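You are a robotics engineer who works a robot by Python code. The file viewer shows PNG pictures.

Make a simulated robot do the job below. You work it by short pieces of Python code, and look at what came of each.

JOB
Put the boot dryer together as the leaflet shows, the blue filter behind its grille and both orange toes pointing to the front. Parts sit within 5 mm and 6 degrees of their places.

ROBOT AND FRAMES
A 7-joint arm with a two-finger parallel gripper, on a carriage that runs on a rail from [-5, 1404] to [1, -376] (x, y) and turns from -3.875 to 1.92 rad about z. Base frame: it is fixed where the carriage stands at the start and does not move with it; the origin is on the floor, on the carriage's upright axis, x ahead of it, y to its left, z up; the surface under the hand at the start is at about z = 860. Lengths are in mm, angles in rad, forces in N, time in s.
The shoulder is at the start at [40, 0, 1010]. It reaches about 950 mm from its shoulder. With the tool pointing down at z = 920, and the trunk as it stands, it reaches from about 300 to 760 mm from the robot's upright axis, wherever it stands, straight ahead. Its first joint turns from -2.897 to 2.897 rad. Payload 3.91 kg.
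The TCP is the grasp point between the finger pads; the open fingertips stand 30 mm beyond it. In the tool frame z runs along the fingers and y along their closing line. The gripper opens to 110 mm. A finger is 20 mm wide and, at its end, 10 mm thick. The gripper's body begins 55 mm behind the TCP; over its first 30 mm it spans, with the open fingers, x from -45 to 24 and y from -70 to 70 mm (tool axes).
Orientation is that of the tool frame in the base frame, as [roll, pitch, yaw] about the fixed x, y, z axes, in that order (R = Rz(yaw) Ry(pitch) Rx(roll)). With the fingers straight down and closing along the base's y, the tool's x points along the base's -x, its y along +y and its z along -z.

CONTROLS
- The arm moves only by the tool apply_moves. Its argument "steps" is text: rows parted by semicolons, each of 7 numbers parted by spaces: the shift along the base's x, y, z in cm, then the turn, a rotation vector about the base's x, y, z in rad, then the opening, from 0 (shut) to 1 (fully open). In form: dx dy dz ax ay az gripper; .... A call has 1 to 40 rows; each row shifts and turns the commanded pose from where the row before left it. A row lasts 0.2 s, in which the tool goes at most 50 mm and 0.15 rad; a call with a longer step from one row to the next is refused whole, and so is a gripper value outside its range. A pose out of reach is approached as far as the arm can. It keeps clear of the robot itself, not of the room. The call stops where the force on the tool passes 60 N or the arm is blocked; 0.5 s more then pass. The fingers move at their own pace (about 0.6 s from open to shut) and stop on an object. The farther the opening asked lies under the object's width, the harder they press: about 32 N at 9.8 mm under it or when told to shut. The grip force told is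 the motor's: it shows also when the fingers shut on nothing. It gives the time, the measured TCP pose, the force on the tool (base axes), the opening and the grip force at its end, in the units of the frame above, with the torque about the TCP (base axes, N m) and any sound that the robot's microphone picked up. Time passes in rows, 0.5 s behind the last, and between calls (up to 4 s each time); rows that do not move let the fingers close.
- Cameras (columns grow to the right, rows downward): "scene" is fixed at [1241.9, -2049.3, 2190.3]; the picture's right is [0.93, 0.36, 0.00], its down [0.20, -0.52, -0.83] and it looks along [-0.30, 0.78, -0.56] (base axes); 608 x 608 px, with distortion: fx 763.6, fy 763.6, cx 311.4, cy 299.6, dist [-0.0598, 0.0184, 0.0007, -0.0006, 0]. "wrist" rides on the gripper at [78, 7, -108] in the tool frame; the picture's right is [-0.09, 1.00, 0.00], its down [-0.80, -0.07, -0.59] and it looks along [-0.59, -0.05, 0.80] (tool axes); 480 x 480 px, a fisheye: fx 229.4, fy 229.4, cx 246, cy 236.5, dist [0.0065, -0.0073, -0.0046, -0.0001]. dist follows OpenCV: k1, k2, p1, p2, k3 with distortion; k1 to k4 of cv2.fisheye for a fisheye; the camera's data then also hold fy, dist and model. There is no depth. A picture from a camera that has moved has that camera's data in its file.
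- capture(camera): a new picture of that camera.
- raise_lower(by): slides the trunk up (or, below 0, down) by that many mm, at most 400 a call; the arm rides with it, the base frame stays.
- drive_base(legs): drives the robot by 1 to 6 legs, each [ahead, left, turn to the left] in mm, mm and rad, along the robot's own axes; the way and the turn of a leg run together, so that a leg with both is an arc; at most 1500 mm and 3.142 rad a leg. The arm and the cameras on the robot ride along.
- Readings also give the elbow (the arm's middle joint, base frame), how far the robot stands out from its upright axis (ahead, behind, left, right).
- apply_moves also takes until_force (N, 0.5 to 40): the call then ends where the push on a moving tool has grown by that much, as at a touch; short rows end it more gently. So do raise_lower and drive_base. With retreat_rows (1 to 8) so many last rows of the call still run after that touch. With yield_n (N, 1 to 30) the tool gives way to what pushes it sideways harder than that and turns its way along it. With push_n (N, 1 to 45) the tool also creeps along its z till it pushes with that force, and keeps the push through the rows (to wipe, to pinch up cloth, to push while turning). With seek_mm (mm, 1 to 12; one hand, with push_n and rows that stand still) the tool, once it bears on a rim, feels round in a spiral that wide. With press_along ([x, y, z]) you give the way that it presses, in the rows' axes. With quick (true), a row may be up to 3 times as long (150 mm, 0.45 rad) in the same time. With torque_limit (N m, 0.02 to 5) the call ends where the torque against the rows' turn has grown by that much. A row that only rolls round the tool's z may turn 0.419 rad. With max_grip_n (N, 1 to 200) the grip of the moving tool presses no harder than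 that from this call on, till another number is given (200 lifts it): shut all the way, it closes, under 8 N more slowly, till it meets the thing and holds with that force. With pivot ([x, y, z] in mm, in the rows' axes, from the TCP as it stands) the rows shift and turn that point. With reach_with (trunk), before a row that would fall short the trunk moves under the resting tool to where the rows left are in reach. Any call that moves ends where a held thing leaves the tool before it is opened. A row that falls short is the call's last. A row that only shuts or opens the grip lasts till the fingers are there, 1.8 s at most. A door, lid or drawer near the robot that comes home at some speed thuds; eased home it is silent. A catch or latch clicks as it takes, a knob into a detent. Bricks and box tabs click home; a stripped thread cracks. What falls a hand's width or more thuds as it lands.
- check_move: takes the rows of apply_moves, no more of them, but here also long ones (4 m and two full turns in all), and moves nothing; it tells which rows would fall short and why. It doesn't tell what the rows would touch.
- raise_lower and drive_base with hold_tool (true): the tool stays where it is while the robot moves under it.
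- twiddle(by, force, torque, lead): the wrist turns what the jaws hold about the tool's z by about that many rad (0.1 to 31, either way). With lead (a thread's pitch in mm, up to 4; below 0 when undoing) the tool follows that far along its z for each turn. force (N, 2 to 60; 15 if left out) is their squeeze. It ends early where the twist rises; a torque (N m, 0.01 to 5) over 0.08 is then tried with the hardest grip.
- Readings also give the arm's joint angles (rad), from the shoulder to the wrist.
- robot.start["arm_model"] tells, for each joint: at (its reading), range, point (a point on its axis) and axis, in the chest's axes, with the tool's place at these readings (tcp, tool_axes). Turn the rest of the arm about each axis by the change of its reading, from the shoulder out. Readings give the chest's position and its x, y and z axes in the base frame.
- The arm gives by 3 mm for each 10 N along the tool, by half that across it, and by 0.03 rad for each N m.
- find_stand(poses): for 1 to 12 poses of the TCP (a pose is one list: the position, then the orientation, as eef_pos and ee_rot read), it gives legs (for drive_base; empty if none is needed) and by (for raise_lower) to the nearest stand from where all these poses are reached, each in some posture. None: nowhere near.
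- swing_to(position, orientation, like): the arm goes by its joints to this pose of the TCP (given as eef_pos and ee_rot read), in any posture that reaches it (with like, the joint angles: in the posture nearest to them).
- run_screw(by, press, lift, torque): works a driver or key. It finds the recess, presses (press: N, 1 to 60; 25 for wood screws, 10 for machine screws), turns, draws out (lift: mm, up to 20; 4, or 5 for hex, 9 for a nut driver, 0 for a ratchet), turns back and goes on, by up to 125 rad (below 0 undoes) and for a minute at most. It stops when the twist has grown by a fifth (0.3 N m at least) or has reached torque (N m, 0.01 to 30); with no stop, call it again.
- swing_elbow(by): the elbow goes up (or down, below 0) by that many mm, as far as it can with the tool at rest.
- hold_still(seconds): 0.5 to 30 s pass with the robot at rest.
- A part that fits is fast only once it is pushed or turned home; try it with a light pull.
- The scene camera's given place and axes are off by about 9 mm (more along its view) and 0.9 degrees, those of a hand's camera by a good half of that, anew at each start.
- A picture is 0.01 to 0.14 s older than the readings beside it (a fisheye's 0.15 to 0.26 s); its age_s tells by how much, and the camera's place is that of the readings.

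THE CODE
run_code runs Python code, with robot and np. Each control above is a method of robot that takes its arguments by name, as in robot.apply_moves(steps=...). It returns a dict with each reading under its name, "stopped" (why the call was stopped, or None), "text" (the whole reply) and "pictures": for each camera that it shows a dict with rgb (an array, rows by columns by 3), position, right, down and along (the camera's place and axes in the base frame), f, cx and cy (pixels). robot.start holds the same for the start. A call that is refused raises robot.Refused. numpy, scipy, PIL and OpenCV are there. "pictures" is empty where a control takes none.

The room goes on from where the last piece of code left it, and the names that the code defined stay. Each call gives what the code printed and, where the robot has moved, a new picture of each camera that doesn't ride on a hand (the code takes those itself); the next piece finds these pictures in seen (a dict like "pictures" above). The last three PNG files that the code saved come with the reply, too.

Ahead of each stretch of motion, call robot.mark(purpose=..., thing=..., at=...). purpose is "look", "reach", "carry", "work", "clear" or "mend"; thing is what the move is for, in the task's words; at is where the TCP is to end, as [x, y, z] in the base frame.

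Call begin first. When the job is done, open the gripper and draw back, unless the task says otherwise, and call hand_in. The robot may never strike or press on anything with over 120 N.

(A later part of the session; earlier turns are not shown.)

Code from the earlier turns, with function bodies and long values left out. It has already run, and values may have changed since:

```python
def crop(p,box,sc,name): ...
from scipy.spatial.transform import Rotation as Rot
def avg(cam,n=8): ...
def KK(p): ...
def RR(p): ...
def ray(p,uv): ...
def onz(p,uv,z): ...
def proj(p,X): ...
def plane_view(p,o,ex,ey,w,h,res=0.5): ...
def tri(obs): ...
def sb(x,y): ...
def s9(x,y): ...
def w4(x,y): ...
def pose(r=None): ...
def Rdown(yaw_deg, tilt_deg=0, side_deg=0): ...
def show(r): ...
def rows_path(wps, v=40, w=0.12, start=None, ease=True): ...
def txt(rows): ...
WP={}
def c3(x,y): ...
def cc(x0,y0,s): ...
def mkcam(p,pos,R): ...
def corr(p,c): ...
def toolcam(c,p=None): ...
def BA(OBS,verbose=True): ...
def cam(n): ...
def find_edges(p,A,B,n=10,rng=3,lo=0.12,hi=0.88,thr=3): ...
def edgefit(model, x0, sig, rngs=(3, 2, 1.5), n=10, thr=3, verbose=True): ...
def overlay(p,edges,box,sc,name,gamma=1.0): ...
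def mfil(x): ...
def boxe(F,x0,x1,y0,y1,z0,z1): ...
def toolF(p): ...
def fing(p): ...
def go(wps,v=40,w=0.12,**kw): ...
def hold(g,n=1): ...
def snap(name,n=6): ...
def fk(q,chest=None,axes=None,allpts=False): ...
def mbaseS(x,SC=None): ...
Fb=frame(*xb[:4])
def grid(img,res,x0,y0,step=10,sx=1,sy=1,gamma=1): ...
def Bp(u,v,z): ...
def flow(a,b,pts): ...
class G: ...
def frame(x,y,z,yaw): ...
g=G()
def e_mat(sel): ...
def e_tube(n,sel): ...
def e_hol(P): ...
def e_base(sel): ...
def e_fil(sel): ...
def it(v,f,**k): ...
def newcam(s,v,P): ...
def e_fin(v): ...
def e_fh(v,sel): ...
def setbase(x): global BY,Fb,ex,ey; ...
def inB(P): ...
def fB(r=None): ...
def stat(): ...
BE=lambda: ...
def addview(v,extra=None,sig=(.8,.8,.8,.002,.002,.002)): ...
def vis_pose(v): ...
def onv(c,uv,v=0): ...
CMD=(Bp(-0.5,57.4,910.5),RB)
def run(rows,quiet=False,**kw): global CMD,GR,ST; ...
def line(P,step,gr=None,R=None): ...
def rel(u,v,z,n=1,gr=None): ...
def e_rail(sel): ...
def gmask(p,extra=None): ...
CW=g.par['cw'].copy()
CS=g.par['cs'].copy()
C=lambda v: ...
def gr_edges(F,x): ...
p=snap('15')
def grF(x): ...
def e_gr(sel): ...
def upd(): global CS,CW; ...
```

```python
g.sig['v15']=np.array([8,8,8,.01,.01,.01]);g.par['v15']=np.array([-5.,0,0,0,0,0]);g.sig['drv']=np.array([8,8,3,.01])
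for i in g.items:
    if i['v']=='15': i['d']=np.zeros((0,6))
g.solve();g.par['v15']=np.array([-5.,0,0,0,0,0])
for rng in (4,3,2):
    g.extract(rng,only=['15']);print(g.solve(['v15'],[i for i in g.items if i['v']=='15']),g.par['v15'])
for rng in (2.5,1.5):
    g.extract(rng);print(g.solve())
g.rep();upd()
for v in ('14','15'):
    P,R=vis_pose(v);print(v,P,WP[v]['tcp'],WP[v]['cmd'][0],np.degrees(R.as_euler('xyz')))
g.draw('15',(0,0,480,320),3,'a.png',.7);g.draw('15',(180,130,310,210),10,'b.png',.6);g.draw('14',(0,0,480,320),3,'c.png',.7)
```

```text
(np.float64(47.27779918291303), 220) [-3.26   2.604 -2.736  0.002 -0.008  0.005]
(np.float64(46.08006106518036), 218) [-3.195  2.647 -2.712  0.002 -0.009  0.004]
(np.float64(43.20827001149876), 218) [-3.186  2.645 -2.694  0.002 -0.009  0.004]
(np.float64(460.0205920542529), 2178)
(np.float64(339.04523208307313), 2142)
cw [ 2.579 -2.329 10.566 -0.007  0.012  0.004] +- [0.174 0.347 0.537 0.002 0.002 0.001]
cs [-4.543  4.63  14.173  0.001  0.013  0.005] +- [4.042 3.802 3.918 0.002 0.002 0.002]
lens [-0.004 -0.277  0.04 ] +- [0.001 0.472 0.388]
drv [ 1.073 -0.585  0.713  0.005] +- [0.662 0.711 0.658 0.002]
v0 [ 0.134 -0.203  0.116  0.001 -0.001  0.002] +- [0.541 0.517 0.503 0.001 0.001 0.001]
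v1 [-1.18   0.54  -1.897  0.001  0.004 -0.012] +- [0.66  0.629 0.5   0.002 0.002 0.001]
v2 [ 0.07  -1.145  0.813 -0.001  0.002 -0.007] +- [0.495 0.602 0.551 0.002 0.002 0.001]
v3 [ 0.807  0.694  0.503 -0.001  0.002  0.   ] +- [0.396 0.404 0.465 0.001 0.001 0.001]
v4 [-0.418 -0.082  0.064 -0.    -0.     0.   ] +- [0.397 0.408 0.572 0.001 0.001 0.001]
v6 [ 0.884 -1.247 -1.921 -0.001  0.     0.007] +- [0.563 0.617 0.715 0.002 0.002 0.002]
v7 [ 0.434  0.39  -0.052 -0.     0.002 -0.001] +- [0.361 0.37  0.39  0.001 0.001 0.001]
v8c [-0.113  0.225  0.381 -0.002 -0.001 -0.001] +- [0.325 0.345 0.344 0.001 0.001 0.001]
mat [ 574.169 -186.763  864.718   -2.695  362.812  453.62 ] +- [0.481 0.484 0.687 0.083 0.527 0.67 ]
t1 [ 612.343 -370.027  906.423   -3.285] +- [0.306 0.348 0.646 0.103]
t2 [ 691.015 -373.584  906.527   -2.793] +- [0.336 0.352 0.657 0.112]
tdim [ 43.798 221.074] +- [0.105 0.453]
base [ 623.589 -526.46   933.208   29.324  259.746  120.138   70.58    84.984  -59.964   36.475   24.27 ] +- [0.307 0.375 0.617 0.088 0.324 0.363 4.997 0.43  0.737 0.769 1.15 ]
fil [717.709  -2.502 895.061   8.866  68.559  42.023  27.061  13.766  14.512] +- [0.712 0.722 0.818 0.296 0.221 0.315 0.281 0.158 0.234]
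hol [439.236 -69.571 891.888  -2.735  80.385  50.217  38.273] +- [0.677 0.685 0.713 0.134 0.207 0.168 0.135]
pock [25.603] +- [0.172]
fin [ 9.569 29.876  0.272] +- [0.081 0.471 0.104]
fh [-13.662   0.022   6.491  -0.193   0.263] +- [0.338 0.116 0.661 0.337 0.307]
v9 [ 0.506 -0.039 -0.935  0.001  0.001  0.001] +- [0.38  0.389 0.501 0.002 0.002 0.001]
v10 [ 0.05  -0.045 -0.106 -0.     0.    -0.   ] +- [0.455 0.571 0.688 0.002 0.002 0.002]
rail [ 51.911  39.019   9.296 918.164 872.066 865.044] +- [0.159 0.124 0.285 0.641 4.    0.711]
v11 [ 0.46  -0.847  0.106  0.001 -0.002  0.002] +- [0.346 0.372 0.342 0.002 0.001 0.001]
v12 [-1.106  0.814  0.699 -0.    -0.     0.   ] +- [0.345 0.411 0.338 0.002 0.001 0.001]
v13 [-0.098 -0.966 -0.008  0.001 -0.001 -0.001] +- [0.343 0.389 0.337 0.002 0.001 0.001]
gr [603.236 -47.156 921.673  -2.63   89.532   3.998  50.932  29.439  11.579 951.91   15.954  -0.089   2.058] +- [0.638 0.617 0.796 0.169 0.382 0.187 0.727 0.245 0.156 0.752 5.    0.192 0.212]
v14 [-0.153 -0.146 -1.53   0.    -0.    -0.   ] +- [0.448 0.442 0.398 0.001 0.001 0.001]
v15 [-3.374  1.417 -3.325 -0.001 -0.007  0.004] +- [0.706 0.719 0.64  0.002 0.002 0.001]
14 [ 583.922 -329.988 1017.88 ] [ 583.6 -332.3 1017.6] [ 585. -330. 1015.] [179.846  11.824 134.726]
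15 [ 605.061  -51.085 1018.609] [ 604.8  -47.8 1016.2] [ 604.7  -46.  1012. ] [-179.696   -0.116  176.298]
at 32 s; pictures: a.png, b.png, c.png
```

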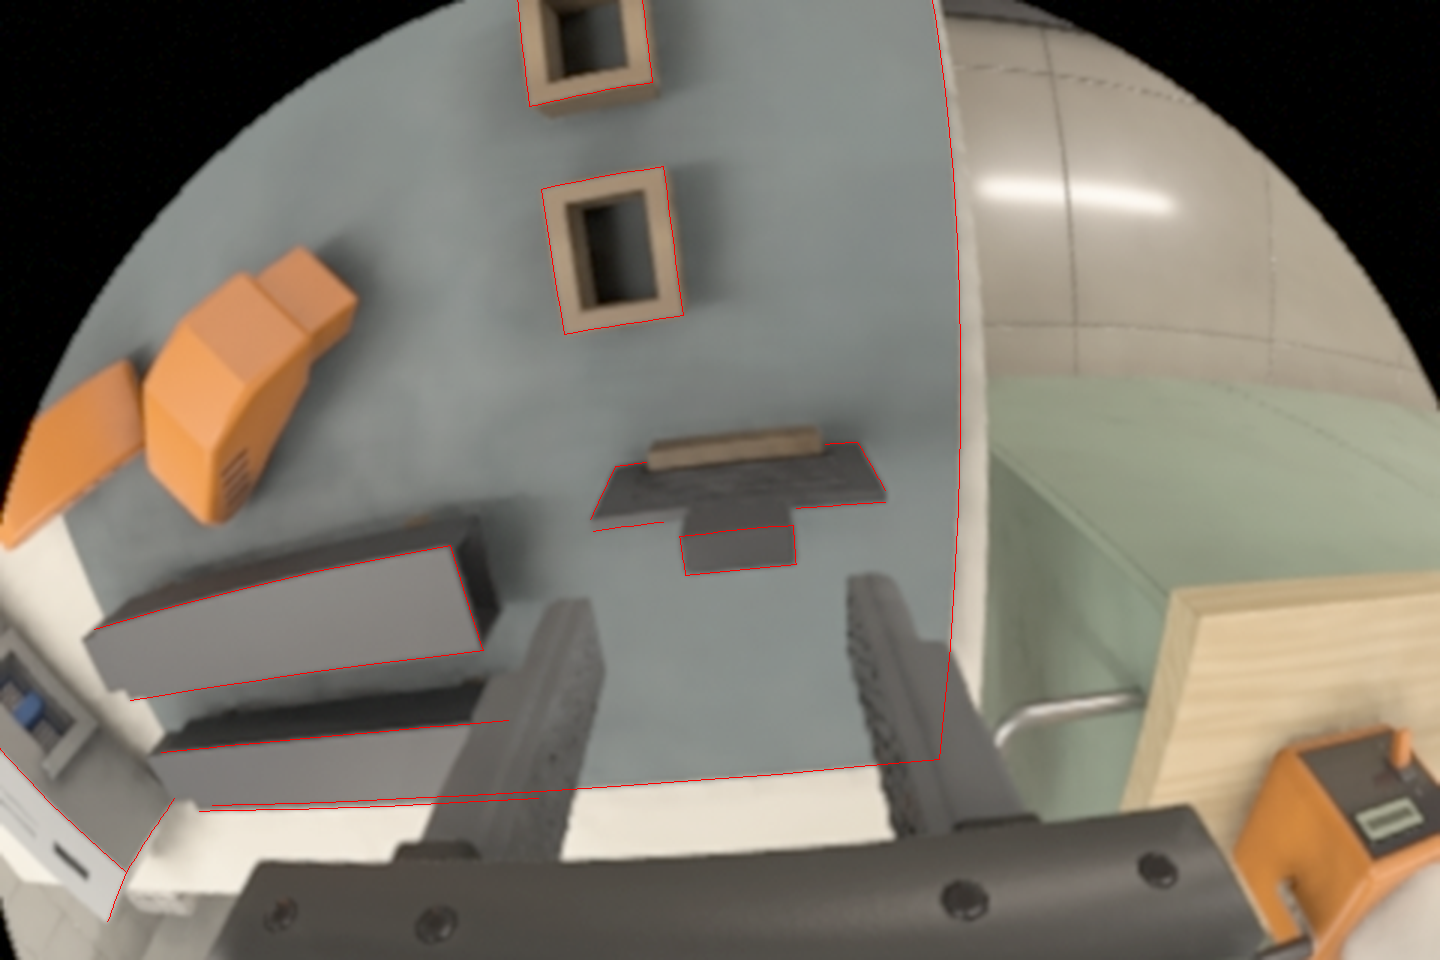

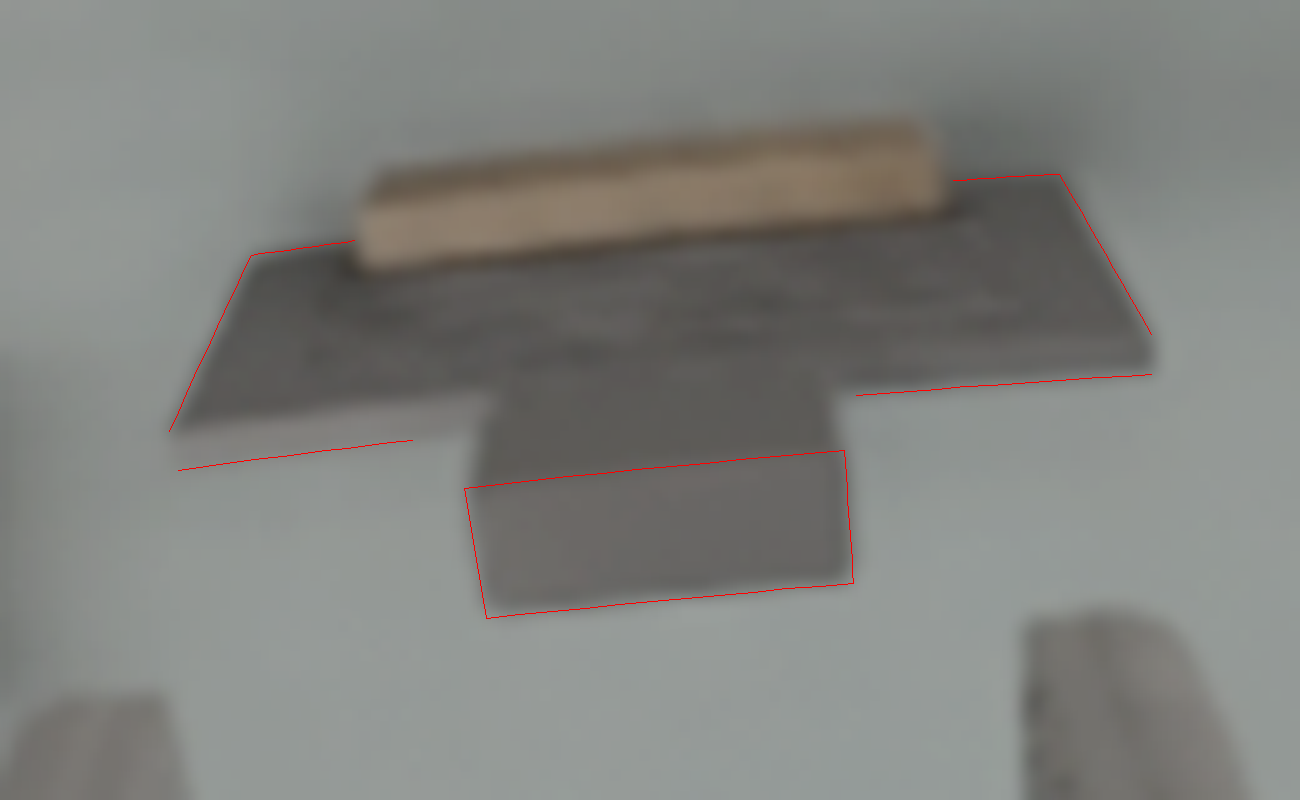

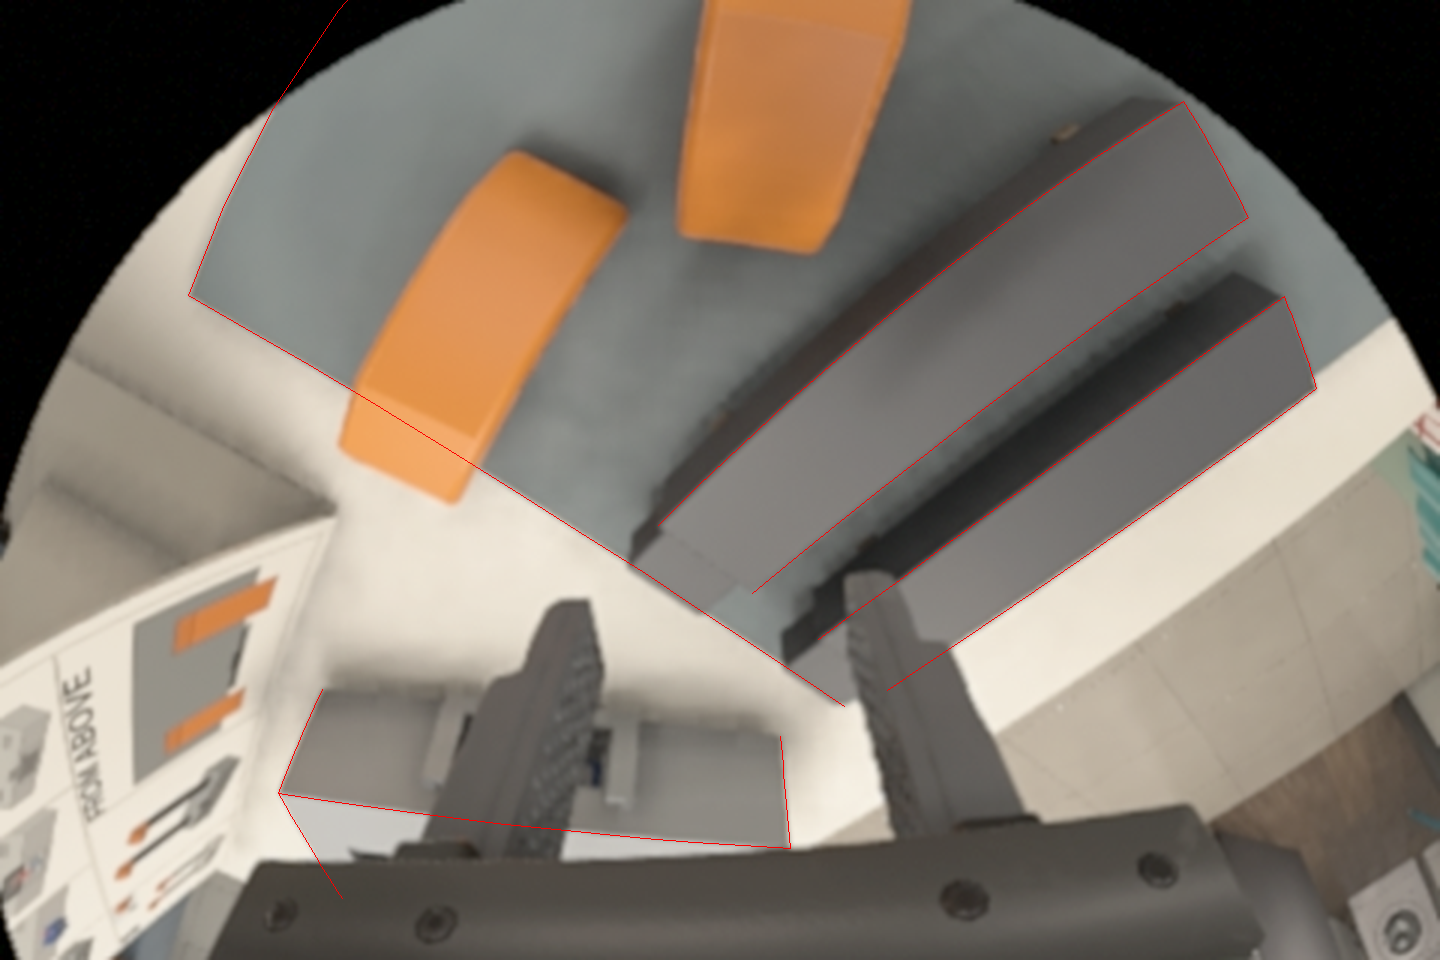

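```python
pts=np.array([[229,190],[294,166],[189,110],[118,100],[160,215.]])
p=snap('15b');print(flow(WP['15'],p,pts))
ST=robot.hold_still(seconds=0.5);show(ST)
p=snap('15c');print(flow(WP['15'],p,pts),p['position'],WP['15']['position'])
```

```text
[[ 0.04 -0.02]
 [-0.04 -0.04]
 [-0.   -0.01]
 [ 0.01  0.01]
 [ 0.01  0.  ]]
{'stopped': None, 'time_s': 32.6, 'eef_pos': [604.7, -47.9, 1016.3], 'ee_rot': [-3.141, -0.002, 3.083], 'ft_force': [-0.5, -0.4, -0.1], 'ft_torque': [-0.02, -0.02, 0.01], 'gripper_width': 53.4, 'finger_force': 0.1, 'joint angles': [-0.387, 0.763, 0.267, 1.038, -0.187, 1.365, 0.667], 'elbow': [309.1, -249.0, 1255.9]}
['mean force: [-0.12, -0.24, -0.16]', 'trunk travel left (down, up): [-455.0, 135.0]', 'robot x, y, heading: [1.1, -360.0, -0.016]', 'chest position: [0.8, -360.7, 1009.7]']
[[-6.26  0.52]
 [-5.71  0.51]
 [-5.29  0.59]
 [-4.11  0.7 ]
 [-4.91  1.01]] [ 529.7  -36.3 1123.9] [ 529.9  -36.2 1123.9]
at 33 s; pictures: scene
```

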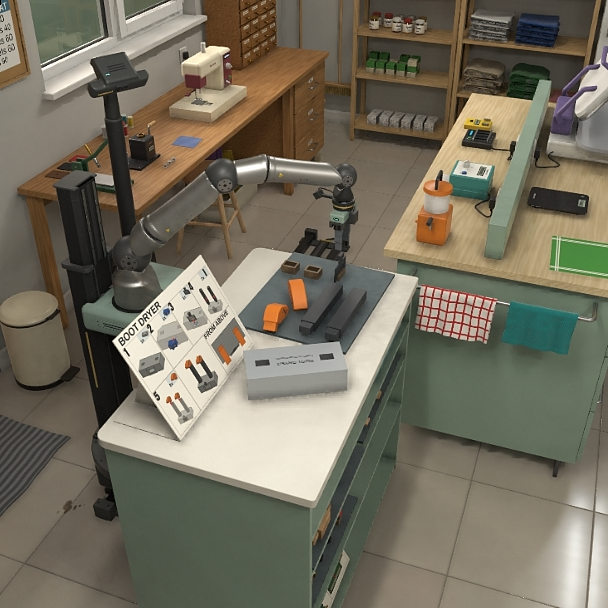

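```python
for v in ('1','2','3','6','8c','9','12','14'): g.sig['v'+v]=np.array([2.5,2.5,2.5,.006,.006,.008])
addview('15c',sig=(.6,.6,.6,.0015,.0015,.0015))
for i in [i for i in g.items if i['v']=='15']: it('15c',i['f'],thr=i.get('thr',2.5))
for rng in (3,1.5):
    g.extract(rng,only=['15c']);print(g.solve())
g.rep(['cw','lens','drv','v15c','base','mat','gr','t1','t2','tdim','rail']);upd()
for v in ('10','11','13','15c'):
    P,R=vis_pose(v);print(v,P,WP[v]['tcp'],WP[v]['cmd'][0],np.degrees(R.as_euler('xyz')))
print(grF(g.par['gr'])(0,0,23))
def go(wps,v=40,w=0.12,settle=1,**kw):
    rows=rows_path(wps,v,w,start=CMD)
    if settle: rows=np.vstack([rows,hold(rows[-1][6],settle)])
    return run(rows,**kw)
```

```text
(np.float64(347.0237829853358), 2357)
(np.float64(334.2544809653308), 2355)
cw [ 2.91  -2.381 10.731 -0.007  0.009  0.004] +- [0.178 0.351 0.543 0.002 0.002 0.001]
lens [-0.005 -0.273 -0.106] +- [0.001 0.451 0.387]
drv [ 0.809 -0.477 -0.403  0.003] +- [0.683 0.758 0.773 0.002]
v15c [ 0.41   0.529 -1.035  0.    -0.001 -0.001] +- [0.462 0.449 0.45  0.001 0.001 0.001]
base [ 623.41  -526.869  933.184   29.23   259.89   120.096   70.692   85.008  -59.939   36.486   24.231] +- [0.351 0.418 0.653 0.085 0.321 0.362 4.992 0.432 0.735 0.773 1.147]
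mat [ 574.704 -187.258  864.202   -2.8    362.614  453.236] +- [0.425 0.407 0.713 0.074 0.506 0.584]
gr [603.872 -47.662 920.5    -2.577  89.611   4.034  51.     29.59   11.553 950.861  15.801  -0.167   1.958] +- [0.492 0.479 0.786 0.135 0.34  0.187 0.694 0.207 0.13  0.739 4.999 0.173 0.197]
t1 [ 612.519 -370.105  905.996   -3.319] +- [0.327 0.396 0.676 0.088]
t2 [ 691.214 -373.77   906.103   -2.817] +- [0.359 0.404 0.689 0.099]
tdim [ 43.782 220.762] +- [0.101 0.415]
rail [ 51.936  39.036   9.288 918.143 871.792 864.996] +- [0.16  0.125 0.285 0.682 3.998 0.752]
10 [ 594.554 -478.331  910.393] [ 593.4 -477.2  912.1] [ 595.164 -476.221  910.5  ] [-179.968   -0.091  118.98 ]
11 [ 616.752 -515.163  913.761] [ 615.7 -516.2  913.2] [ 618.652 -515.219  912.   ] [179.853  -0.266 118.937]
13 [ 614.352 -509.514  914.884] [ 614.  -510.3  914.6] [ 615.89  -509.245  913.5  ] [179.967  19.943 119.005]
15c [ 606.111  -46.668 1016.209] [ 604.7  -47.9 1016.3] [ 604.7  -46.  1012. ] [-179.913   -0.152  176.663]
[604.657 -47.698 943.487]
at 33 s; pictures: none, as the robot has not moved
```

```python
r=go([([604.3,-46.5,980],Rdown(177.7,1.3),0.42),([604.3,-46.5,962.5],Rdown(177.7,1.3),0.40)],v=20)
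p=snap('16');addview('16');it('16',e_gr([0,1,2,3,5,6,8,12,13,14]),thr=1.2);it('16',e_hol);it('16',e_mat([2]));it('16',e_tube('t1',[2,3]),thr=1.5)
for rng in (3,1.5):
    g.extract(rng,only=['16']);print(g.solve(['v16','gr','v15c']))
g.rep(['v16','gr']);P,R=vis_pose('16');print(P,np.degrees(R.as_euler('xyz')),R.inv().apply(grF(g.par['gr'])(0,0,23)-P))
g.draw('16',(150,130,340,270),7,'a.png',.6)
```

```text
{'stopped': None, 'time_s': 34.0, 'eef_pos': [604.3, -47.9, 963.7], 'ee_rot': [3.141, -0.023, 3.09], 'ft_force': [-0.3, 0.2, -0.8], 'ft_torque': [0.02, -0.01, -0.02], 'gripper_width': 43.6, 'finger_force': 0.2, 'joint angles': [-0.365, 0.801, 0.295, 1.119, -0.208, 1.269, 0.675], 'elbow': [317.2, -249.3, 1250.1]}
["joints allow a turn about the tool's z of: [2.618, -4.014]", 'trunk travel left (down, up): [-455.0, 135.0]', 'robot x, y, heading: [1.1, -360.0, -0.016]', 'chest position: [1.1, -361.3, 1009.4]']
meas-cmd [ 0.  -1.4  1.2] [ 0.03  0.02 -0.66]
(np.float64(334.216931706744), 2351)
(np.float64(328.9230594678627), 2351)
v16 [0.234 1.204 1.1   0.002 0.001 0.001] +- [0.209 0.211 0.179 0.001 0.001 0.001]
gr [603.873 -47.65  920.506  -2.578  89.586   4.023  51.055  29.662  11.642 950.759  15.828  -0.193   1.96 ] +- [0.084 0.07  0.244 0.097 0.24  0.177 0.619 0.148 0.101 0.141 4.999 0.164 0.173]
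[604.029 -46.598 964.108] [179.954  -1.393 177.211] [-1.184 -1.072 20.592]
at 34 s; pictures: scene, a.png
```

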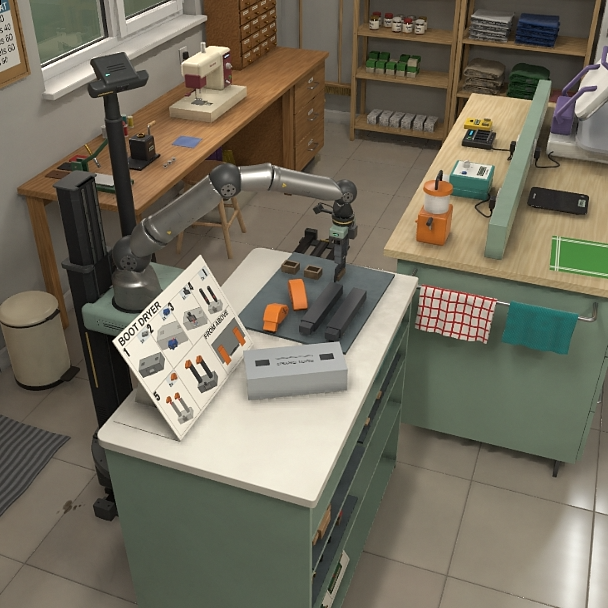

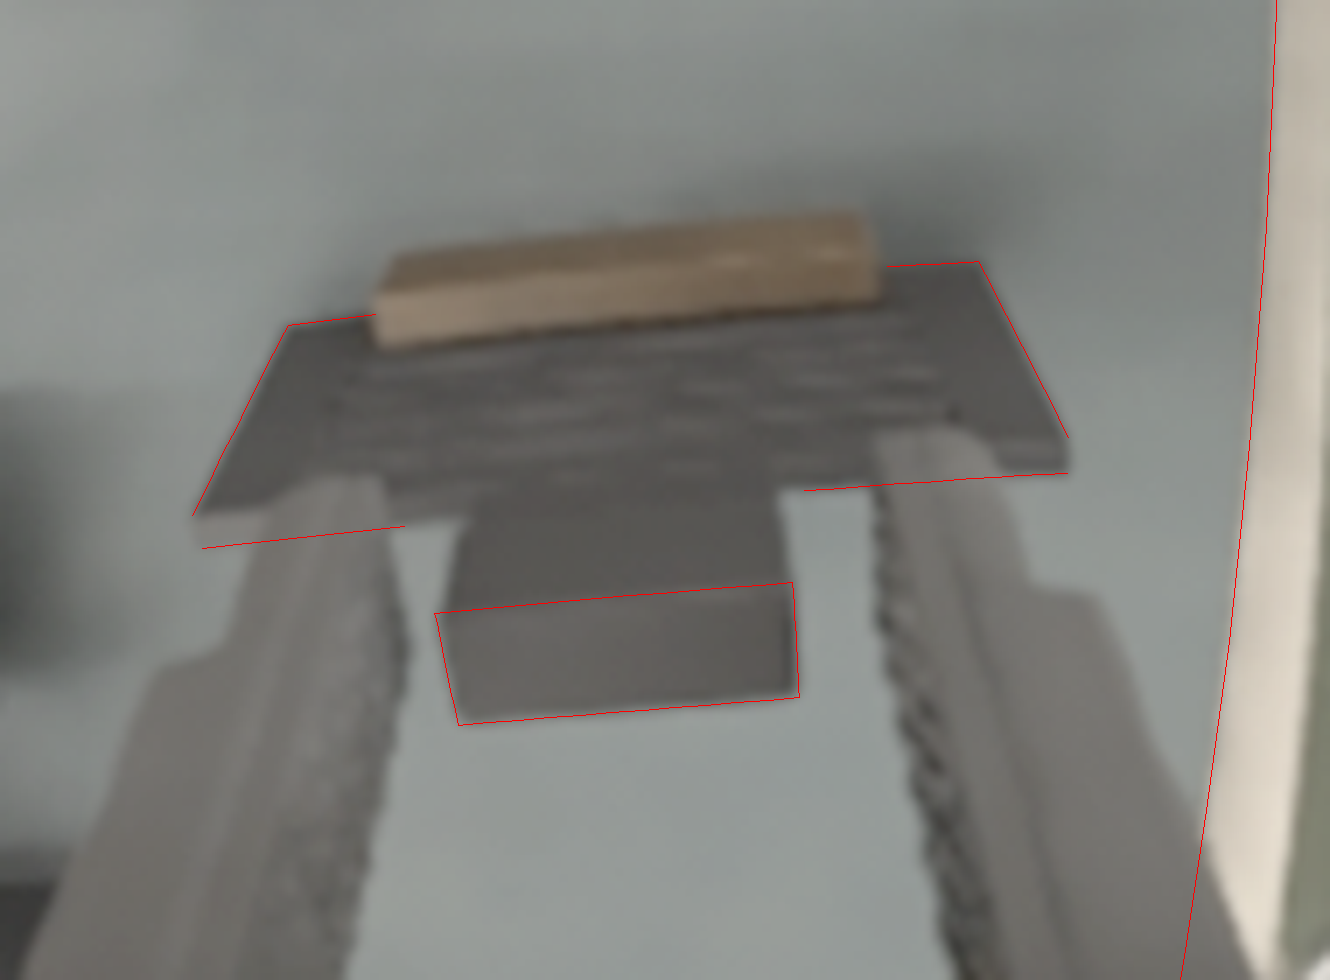

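```python
r=run([[0.05,-0.08,0.35,0,0,0,0.36],[0,0,0,0,0,0,0.0],[0,0,0,0,0,0,0.0]])
robot.mark(purpose='carry',thing='grille',at=Bp(0,3,968).tolist())
r=go([([605.6,-47.3,1005],Rdown(177.7,1.3),0)],v=14,settle=0)
p=snap('17');overlay(p,[],(150,130,340,270),7,'a.png',.6)
```

```text
{'stopped': None, 'time_s': 34.9, 'eef_pos': [605.7, -48.9, 967.6], 'ee_rot': [3.141, -0.021, 3.091], 'ft_force': [0.3, 0.5, 0.4], 'ft_torque': [0.0, 0.0, -0.01], 'gripper_width': 29.2, 'finger_force': 31.6, 'joint angles': [-0.365, 0.801, 0.295, 1.112, -0.206, 1.274, 0.672], 'elbow': [317.2, -249.4, 1247.3]}
['mean force: [-0.07, 0.29, 0.21]', "joints allow a turn about the tool's z of: [2.618, -4.014]", 'trunk travel left (down, up): [-455.0, 135.0]', 'robot x, y, heading: [1.1, -360.0, -0.016]', 'chest position: [1.1, -361.3, 1009.4]']
meas-cmd [ 0.9 -1.6  1.6] [ 0.03 -0.1  -0.6 ]
{'stopped': None, 'time_s': 36.2, 'eef_pos': [604.1, -48.1, 1008.1], 'ee_rot': [3.141, -0.021, 3.091], 'ft_force': [-0.6, 0.1, -0.9], 'ft_torque': [-0.03, 0.0, 0.01], 'gripper_width': 29.2, 'finger_force': 31.9, 'joint angles': [-0.37, 0.773, 0.297, 1.049, -0.197, 1.363, 0.665], 'elbow': [310.8, -249.2, 1257.4]}
["joints allow a turn about the tool's z of: [2.618, -4.014]", 'trunk travel left (down, up): [-455.0, 135.0]', 'robot x, y, heading: [1.1, -360.0, -0.016]', 'chest position: [1.1, -361.3, 1009.4]']
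meas-cmd [-1.5 -0.8  3.1] [ 0.03 -0.1  -0.6 ]
at 36 s; pictures: scene, a.png
```

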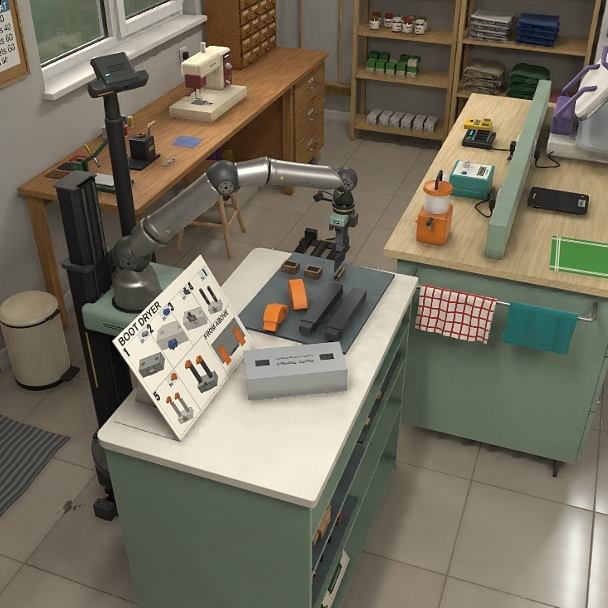

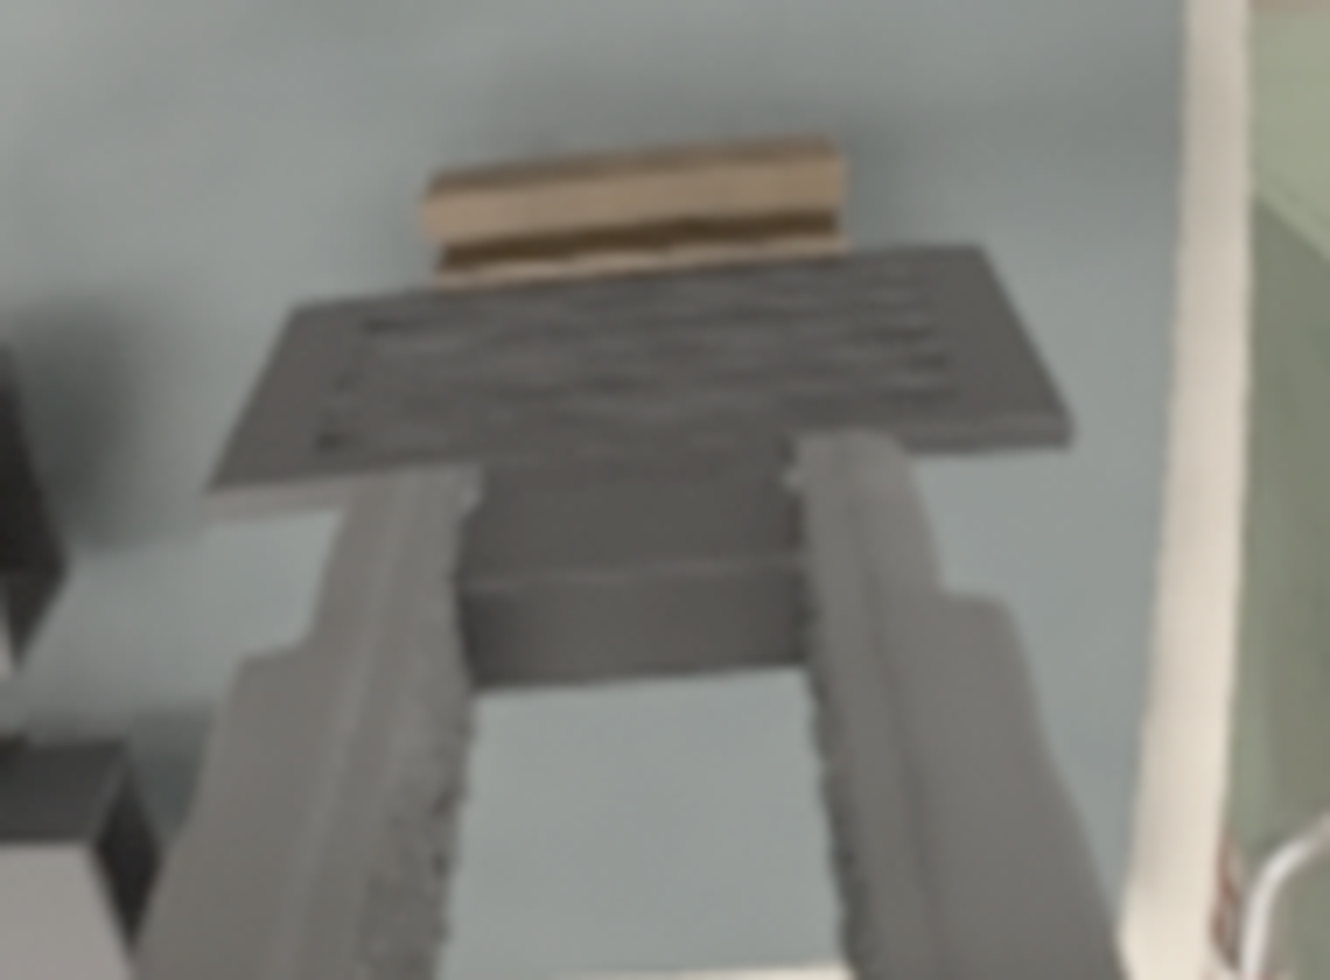

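```python
S17=avg('scene',6)
r=go([([607,-85,1050],Rdown(173,1),0),([615,-400,1062],Rdown(128),0),(Bp(1.3,9,1036),Rdown(BY+90.35),0)],v=42);stat()
p=snap('18');overlay(p,[],(130,100,370,270),6,'a.png',.6)
S18=avg('scene',8);overlay(S18,[],(260,290,330,365),14,'b.png',.6);overlay(S17,[],(315,220,365,290),14,'c.png',.6)
```

```text
{'stopped': None, 'time_s': 39.6, 'eef_pos': [618.8, -520.9, 1035.4], 'ee_rot': [-3.139, 0.001, 2.08], 'ft_force': [0.3, -0.8, 0.2], 'ft_torque': [-0.01, 0.0, 0.02], 'gripper_width': 29.2, 'finger_force': 32.1, 'joint angles': [0.257, 0.59, 0.007, 1.262, -0.007, 1.29, 0.796], 'elbow': [274.3, -426.0, 1300.5]}
["joints allow a turn about the tool's z of: [2.443, -4.189]", 'trunk travel left (down, up): [-455.0, 135.0]', 'robot x, y, heading: [1.1, -360.0, -0.016]', 'chest position: [1.1, -361.3, 1009.7]']
meas-cmd [-1.3 -2.5 -0.6] [-0.12  0.1  -0.4 ]
inB [  -1.1    7.5 1035.4] cmd [   1.3    9.  1036. ] F (array([-0.1, -0.8,  0.2]), array([-0.01,  0.  ,  0.02])) rpy [-179.85    0.06  119.18]
at 40 s; pictures: scene, a.png, b.png, c.png
```

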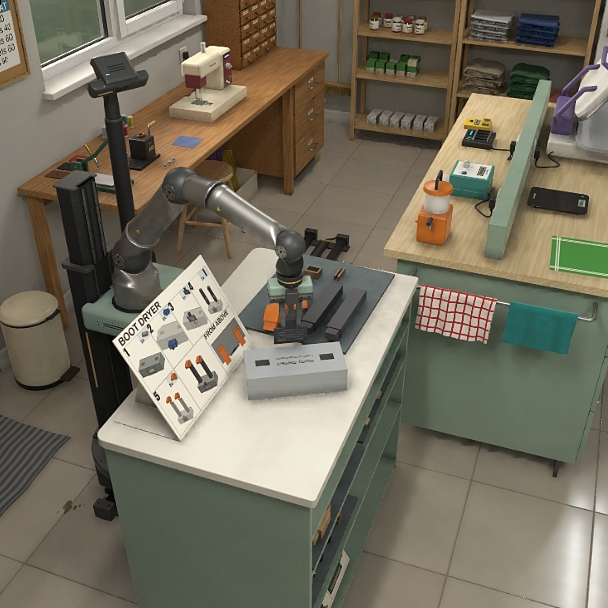

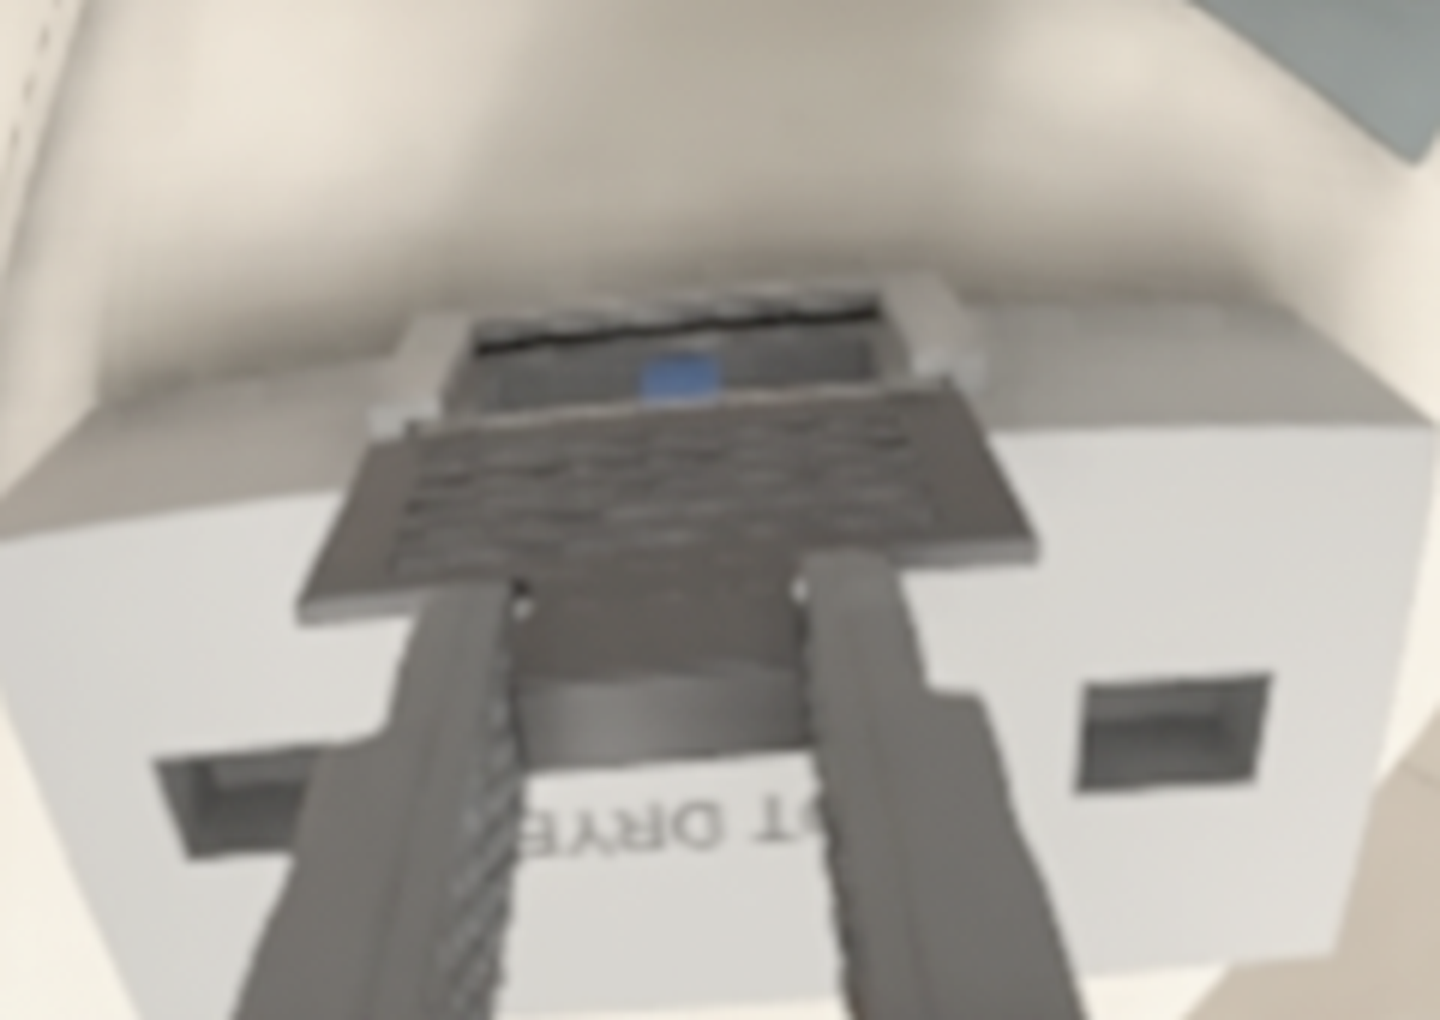

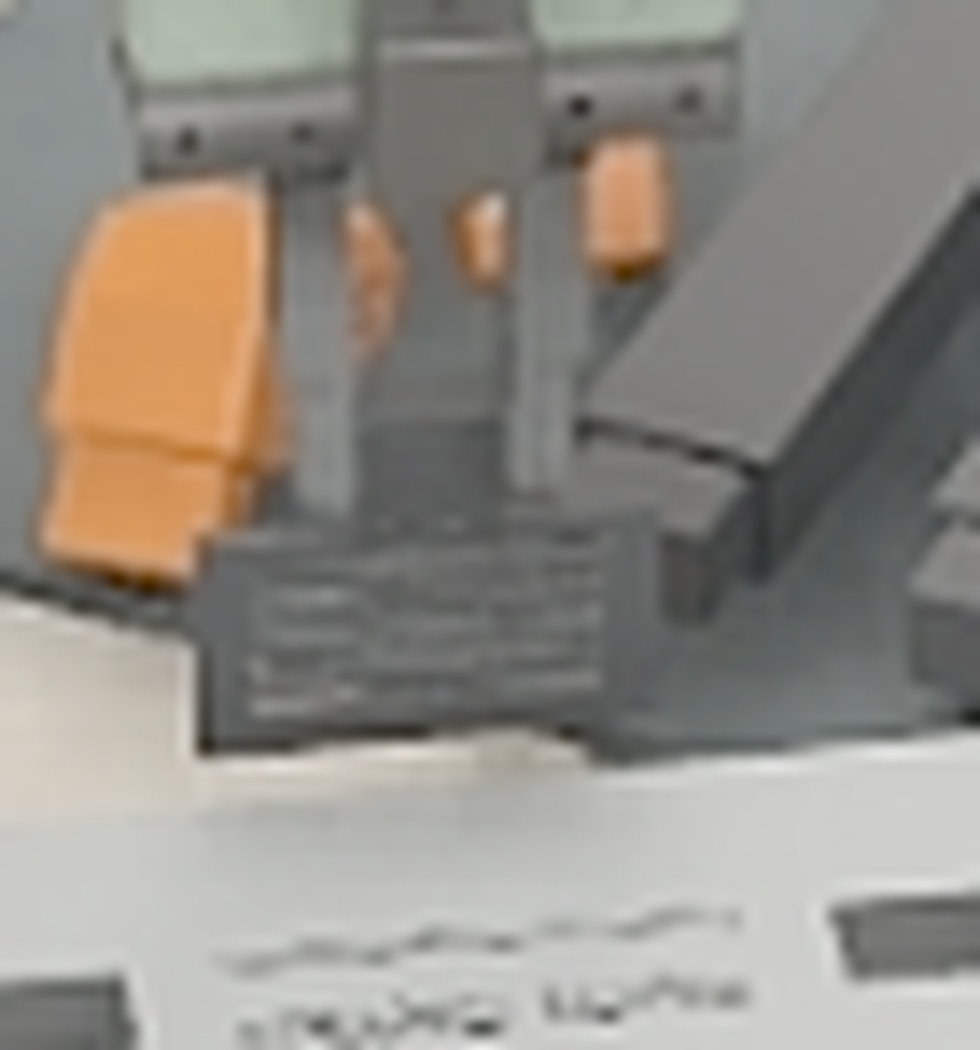

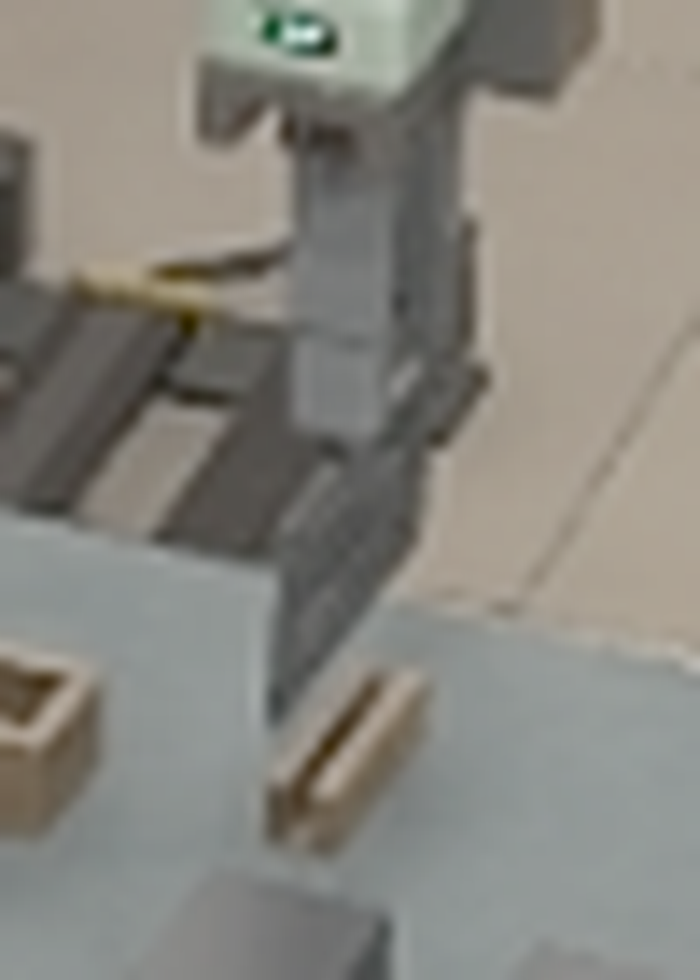

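```python
gbox=[[x,y,z] for x in (-4,4) for y in (-47,47) for z in (45,101)]+[[-8,-16,15],[-8,16,15]]
addview('18',gbox,sig=(.8,.8,.8,.002,.002,.002))
it('18',e_base([0,1,2,3,6,7]+list(range(8,16))));it('18',e_mat([0,1]));it('18',e_rail([0,1,3,4]),thr=1.5);it('18',e_tube('t1',[1,3]),thr=1.5);it('18',e_tube('t2',[1,3]),thr=1.5)
g.add('gh',[0,0,47,0,0,0],[2,.3,3,.4,2,.4])
def ghF(P):
    o=P['gh'];R=Rot.from_euler('xyz',np.radians(o[3:6])).as_matrix();return lambda a,b,c:o[:3]+R@np.array([-a,b,-c])
def e_gh(v,sel):
    def f(P):
        x=P['gr'];L=ghF(P)
        if v is None: F=L
        else:
            c=g.cam(v,P);T=toolcam(P['cw']);R=RR(c)@RR(T).T;t=c['position']-R@T['position'];F=lambda a,b,c_:t+R@L(a,b,c_)
        E=gr_edges(F,x);w,t_,h=x[4]/2,x[5]/2,x[6]
        E+=[(F(-t_,-w,-h),F(-t_,w,-h)),(F(t_,-w,-h),F(t_,15,-h)),(F(t_,32,0),F(t_,w,0)),(F(t_,-32,0),F(t_,-w,0)),(F(t_,-w,-28),F(t_,-w,-h))] #13..17
        return [E[k] for k in sel]
    return f
g.views['S18']=S18
it('T18',e_gh(None,[1,6,8,13,15,16]));it('T17',e_gh(None,[1,6,8,13,15]));it('S18',e_gh('18',[14,17]))
for rng in (3,2,1.5):
    g.extract(rng,only=['18','T18','T17','S18']);print(g.solve())
g.rep(['cw','v18','base','gr','gh','rail']);upd()
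P,R=vis_pose('18');L=ghF(g.par);h=g.par['gr'][6]
print(inB(P),np.degrees(R.as_euler('xyz')),[inB(P+R.apply(L(0,b,c))) for b in (-45,45) for c in (0,-h)])
overlay(g.cam('18',g.par),[e for i in g.items if i['v']=='18' for e in i['f'](g.par)]+e_gh('18',[1,6,8,13,15,16])(g.par),(130,100,370,270),6,'a.png',.6)
```

```text
(np.float64(374.90092520533665), 2754)
(np.float64(365.49367604749256), 2754)
(np.float64(363.7108863959106), 2753)
cw [ 2.913 -2.306 10.682 -0.008  0.009  0.004] +- [0.163 0.338 0.527 0.002 0.002 0.001]
v18 [ 0.146  0.844  0.856 -0.    -0.001 -0.001] +- [0.44  0.459 0.359 0.001 0.001 0.001]
base [ 623.31  -526.723  933.161   29.236  259.943  119.864   70.582   85.177  -59.711   36.328   24.293] +- [0.323 0.383 0.627 0.074 0.3   0.289 4.992 0.205 0.211 0.348 0.3  ]
gr [603.526 -47.601 920.44   -2.564  89.367   4.078  50.43   29.663  11.653 950.768  15.624  -0.213   2.032] +- [0.434 0.412 0.727 0.118 0.246 0.182 0.563 0.161 0.104 0.687 4.995 0.161 0.179]
gh [ 0.577 -0.155 45.954  0.313  0.817 -0.005] +- [0.292 0.171 0.739 0.246 0.249 0.17 ]
rail [ 51.901  39.      9.385 918.2   871.85  865.081] +- [0.154 0.121 0.273 0.657 3.998 0.724]
[  -0.5    6.4 1035.5] [-179.835    0.006  119.218] [array([-45.8,   7. , 989.9]), array([-46.2,   7.7, 939.5]), array([ 44.2,   7. , 989.2]), array([ 43.8,   7.7, 938.8])]
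at 40 s; pictures: a.png
```

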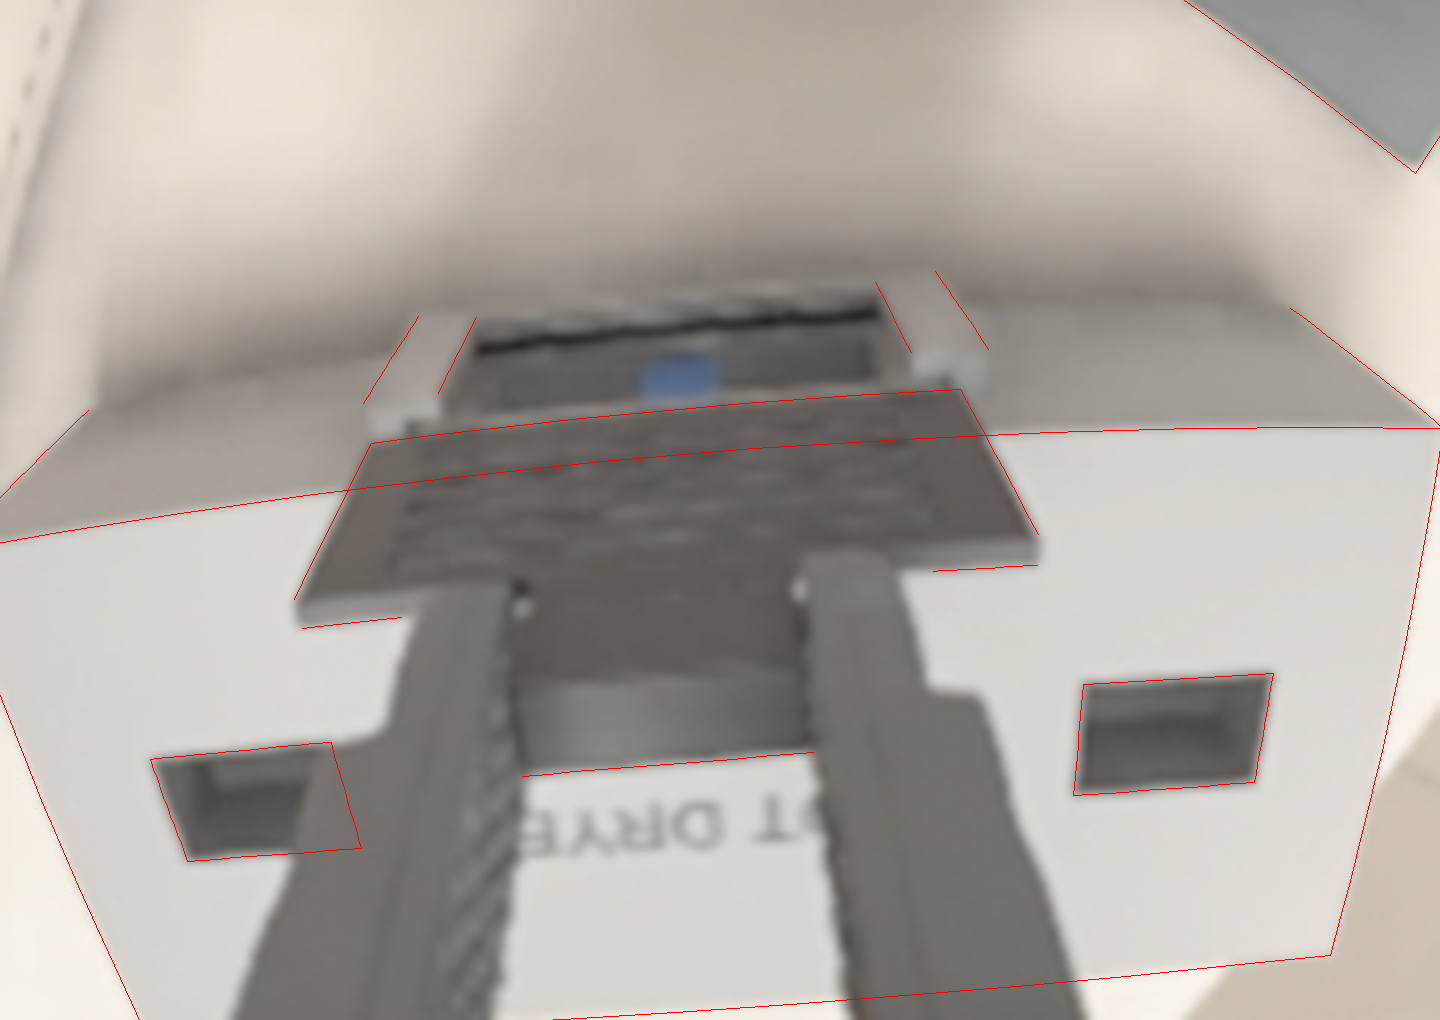

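```python
def delta_to(Pcur,Rcur,Pdes,Rdes):
    D=Rdes*Rcur.inv();return np.array(Pdes)+D.apply(CMD[0]-Pcur),D*CMD[1]
def grille_now(v):
    P,R=vis_pose(v);return P+R.apply(ghF(g.par)(0,0,-g.par['gr'][6])),R*Rot.from_euler('xyz',np.radians(g.par['gh'][3:6]))
Pc,Rc=grille_now('18')
a=delta_to(Pc,Rc,Bp(0,5,930),Rdown(BY+90,-0.2));b=delta_to(Pc,Rc,Bp(0,2.4,921),Rdown(BY+90,-0.2))
r=go([(*a,0),(*b,0)],v=5,until_force=3);stat()
def look_gr(v):
    p=snap(v);addview(v,gbox)
    it(v,e_base([0,1,2,3,6,7]+list(range(8,16))));it(v,e_mat([0,1]));it(v,e_rail([0,1,3,4]),thr=1.5)
    its=[i for i in g.items if i['v']==v]
    for rng in (3,1.5): g.extract(rng,only=[v]);g.solve(['v'+v],its)
    Pc,Rc=grille_now(v);print('plate bottom',inB(Pc),np.degrees(Rc.as_euler('xyz')))
    overlay(g.cam(v,g.par),boxe(Fb,-46,46,0,5,-15,-15)+e_gh(v,[1,6,8,13,15,16])(g.par),(170,130,320,240),9,'a.png',.6)
    overlay(g.cam(v,g.par),[],(170,130,320,240),9,'b.png',.6)
look_gr('19')
```

```text
{'stopped': None, 'time_s': 41.2, 'eef_pos': [619.3, -522.9, 1018.3], 'ee_rot': [3.139, 0.018, 2.081], 'ft_force': [0.1, 0.6, -0.5], 'ft_torque': [-0.02, -0.02, 0.01], 'gripper_width': 29.2, 'finger_force': 32.2, 'joint angles': [0.253, 0.595, 0.002, 1.302, -0.012, 1.229, 0.799], 'elbow': [278.9, -426.5, 1301.5]}
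["joints allow a turn about the tool's z of: [2.618, -4.189]", 'trunk travel left (down, up): [-455.0, 135.0]', 'robot x, y, heading: [1.1, -360.0, -0.016]', 'chest position: [1.1, -361.3, 1009.7]']
meas-cmd [-3.  -1.6  0.4] [-0.17  0.27 -0.36]
inB [  -1.6    5.3 1018.3] cmd [   1.7    5.2 1017.9] F (array([ 0.4,  0.5, -0.5]), array([-0.03, -0.01,  0.01])) rpy [179.85   1.03 119.23]
plate bottom [ -0.3   5.5 922.4] [-179.858    0.206  119.288]
at 41 s; pictures: scene, a.png, b.png
```

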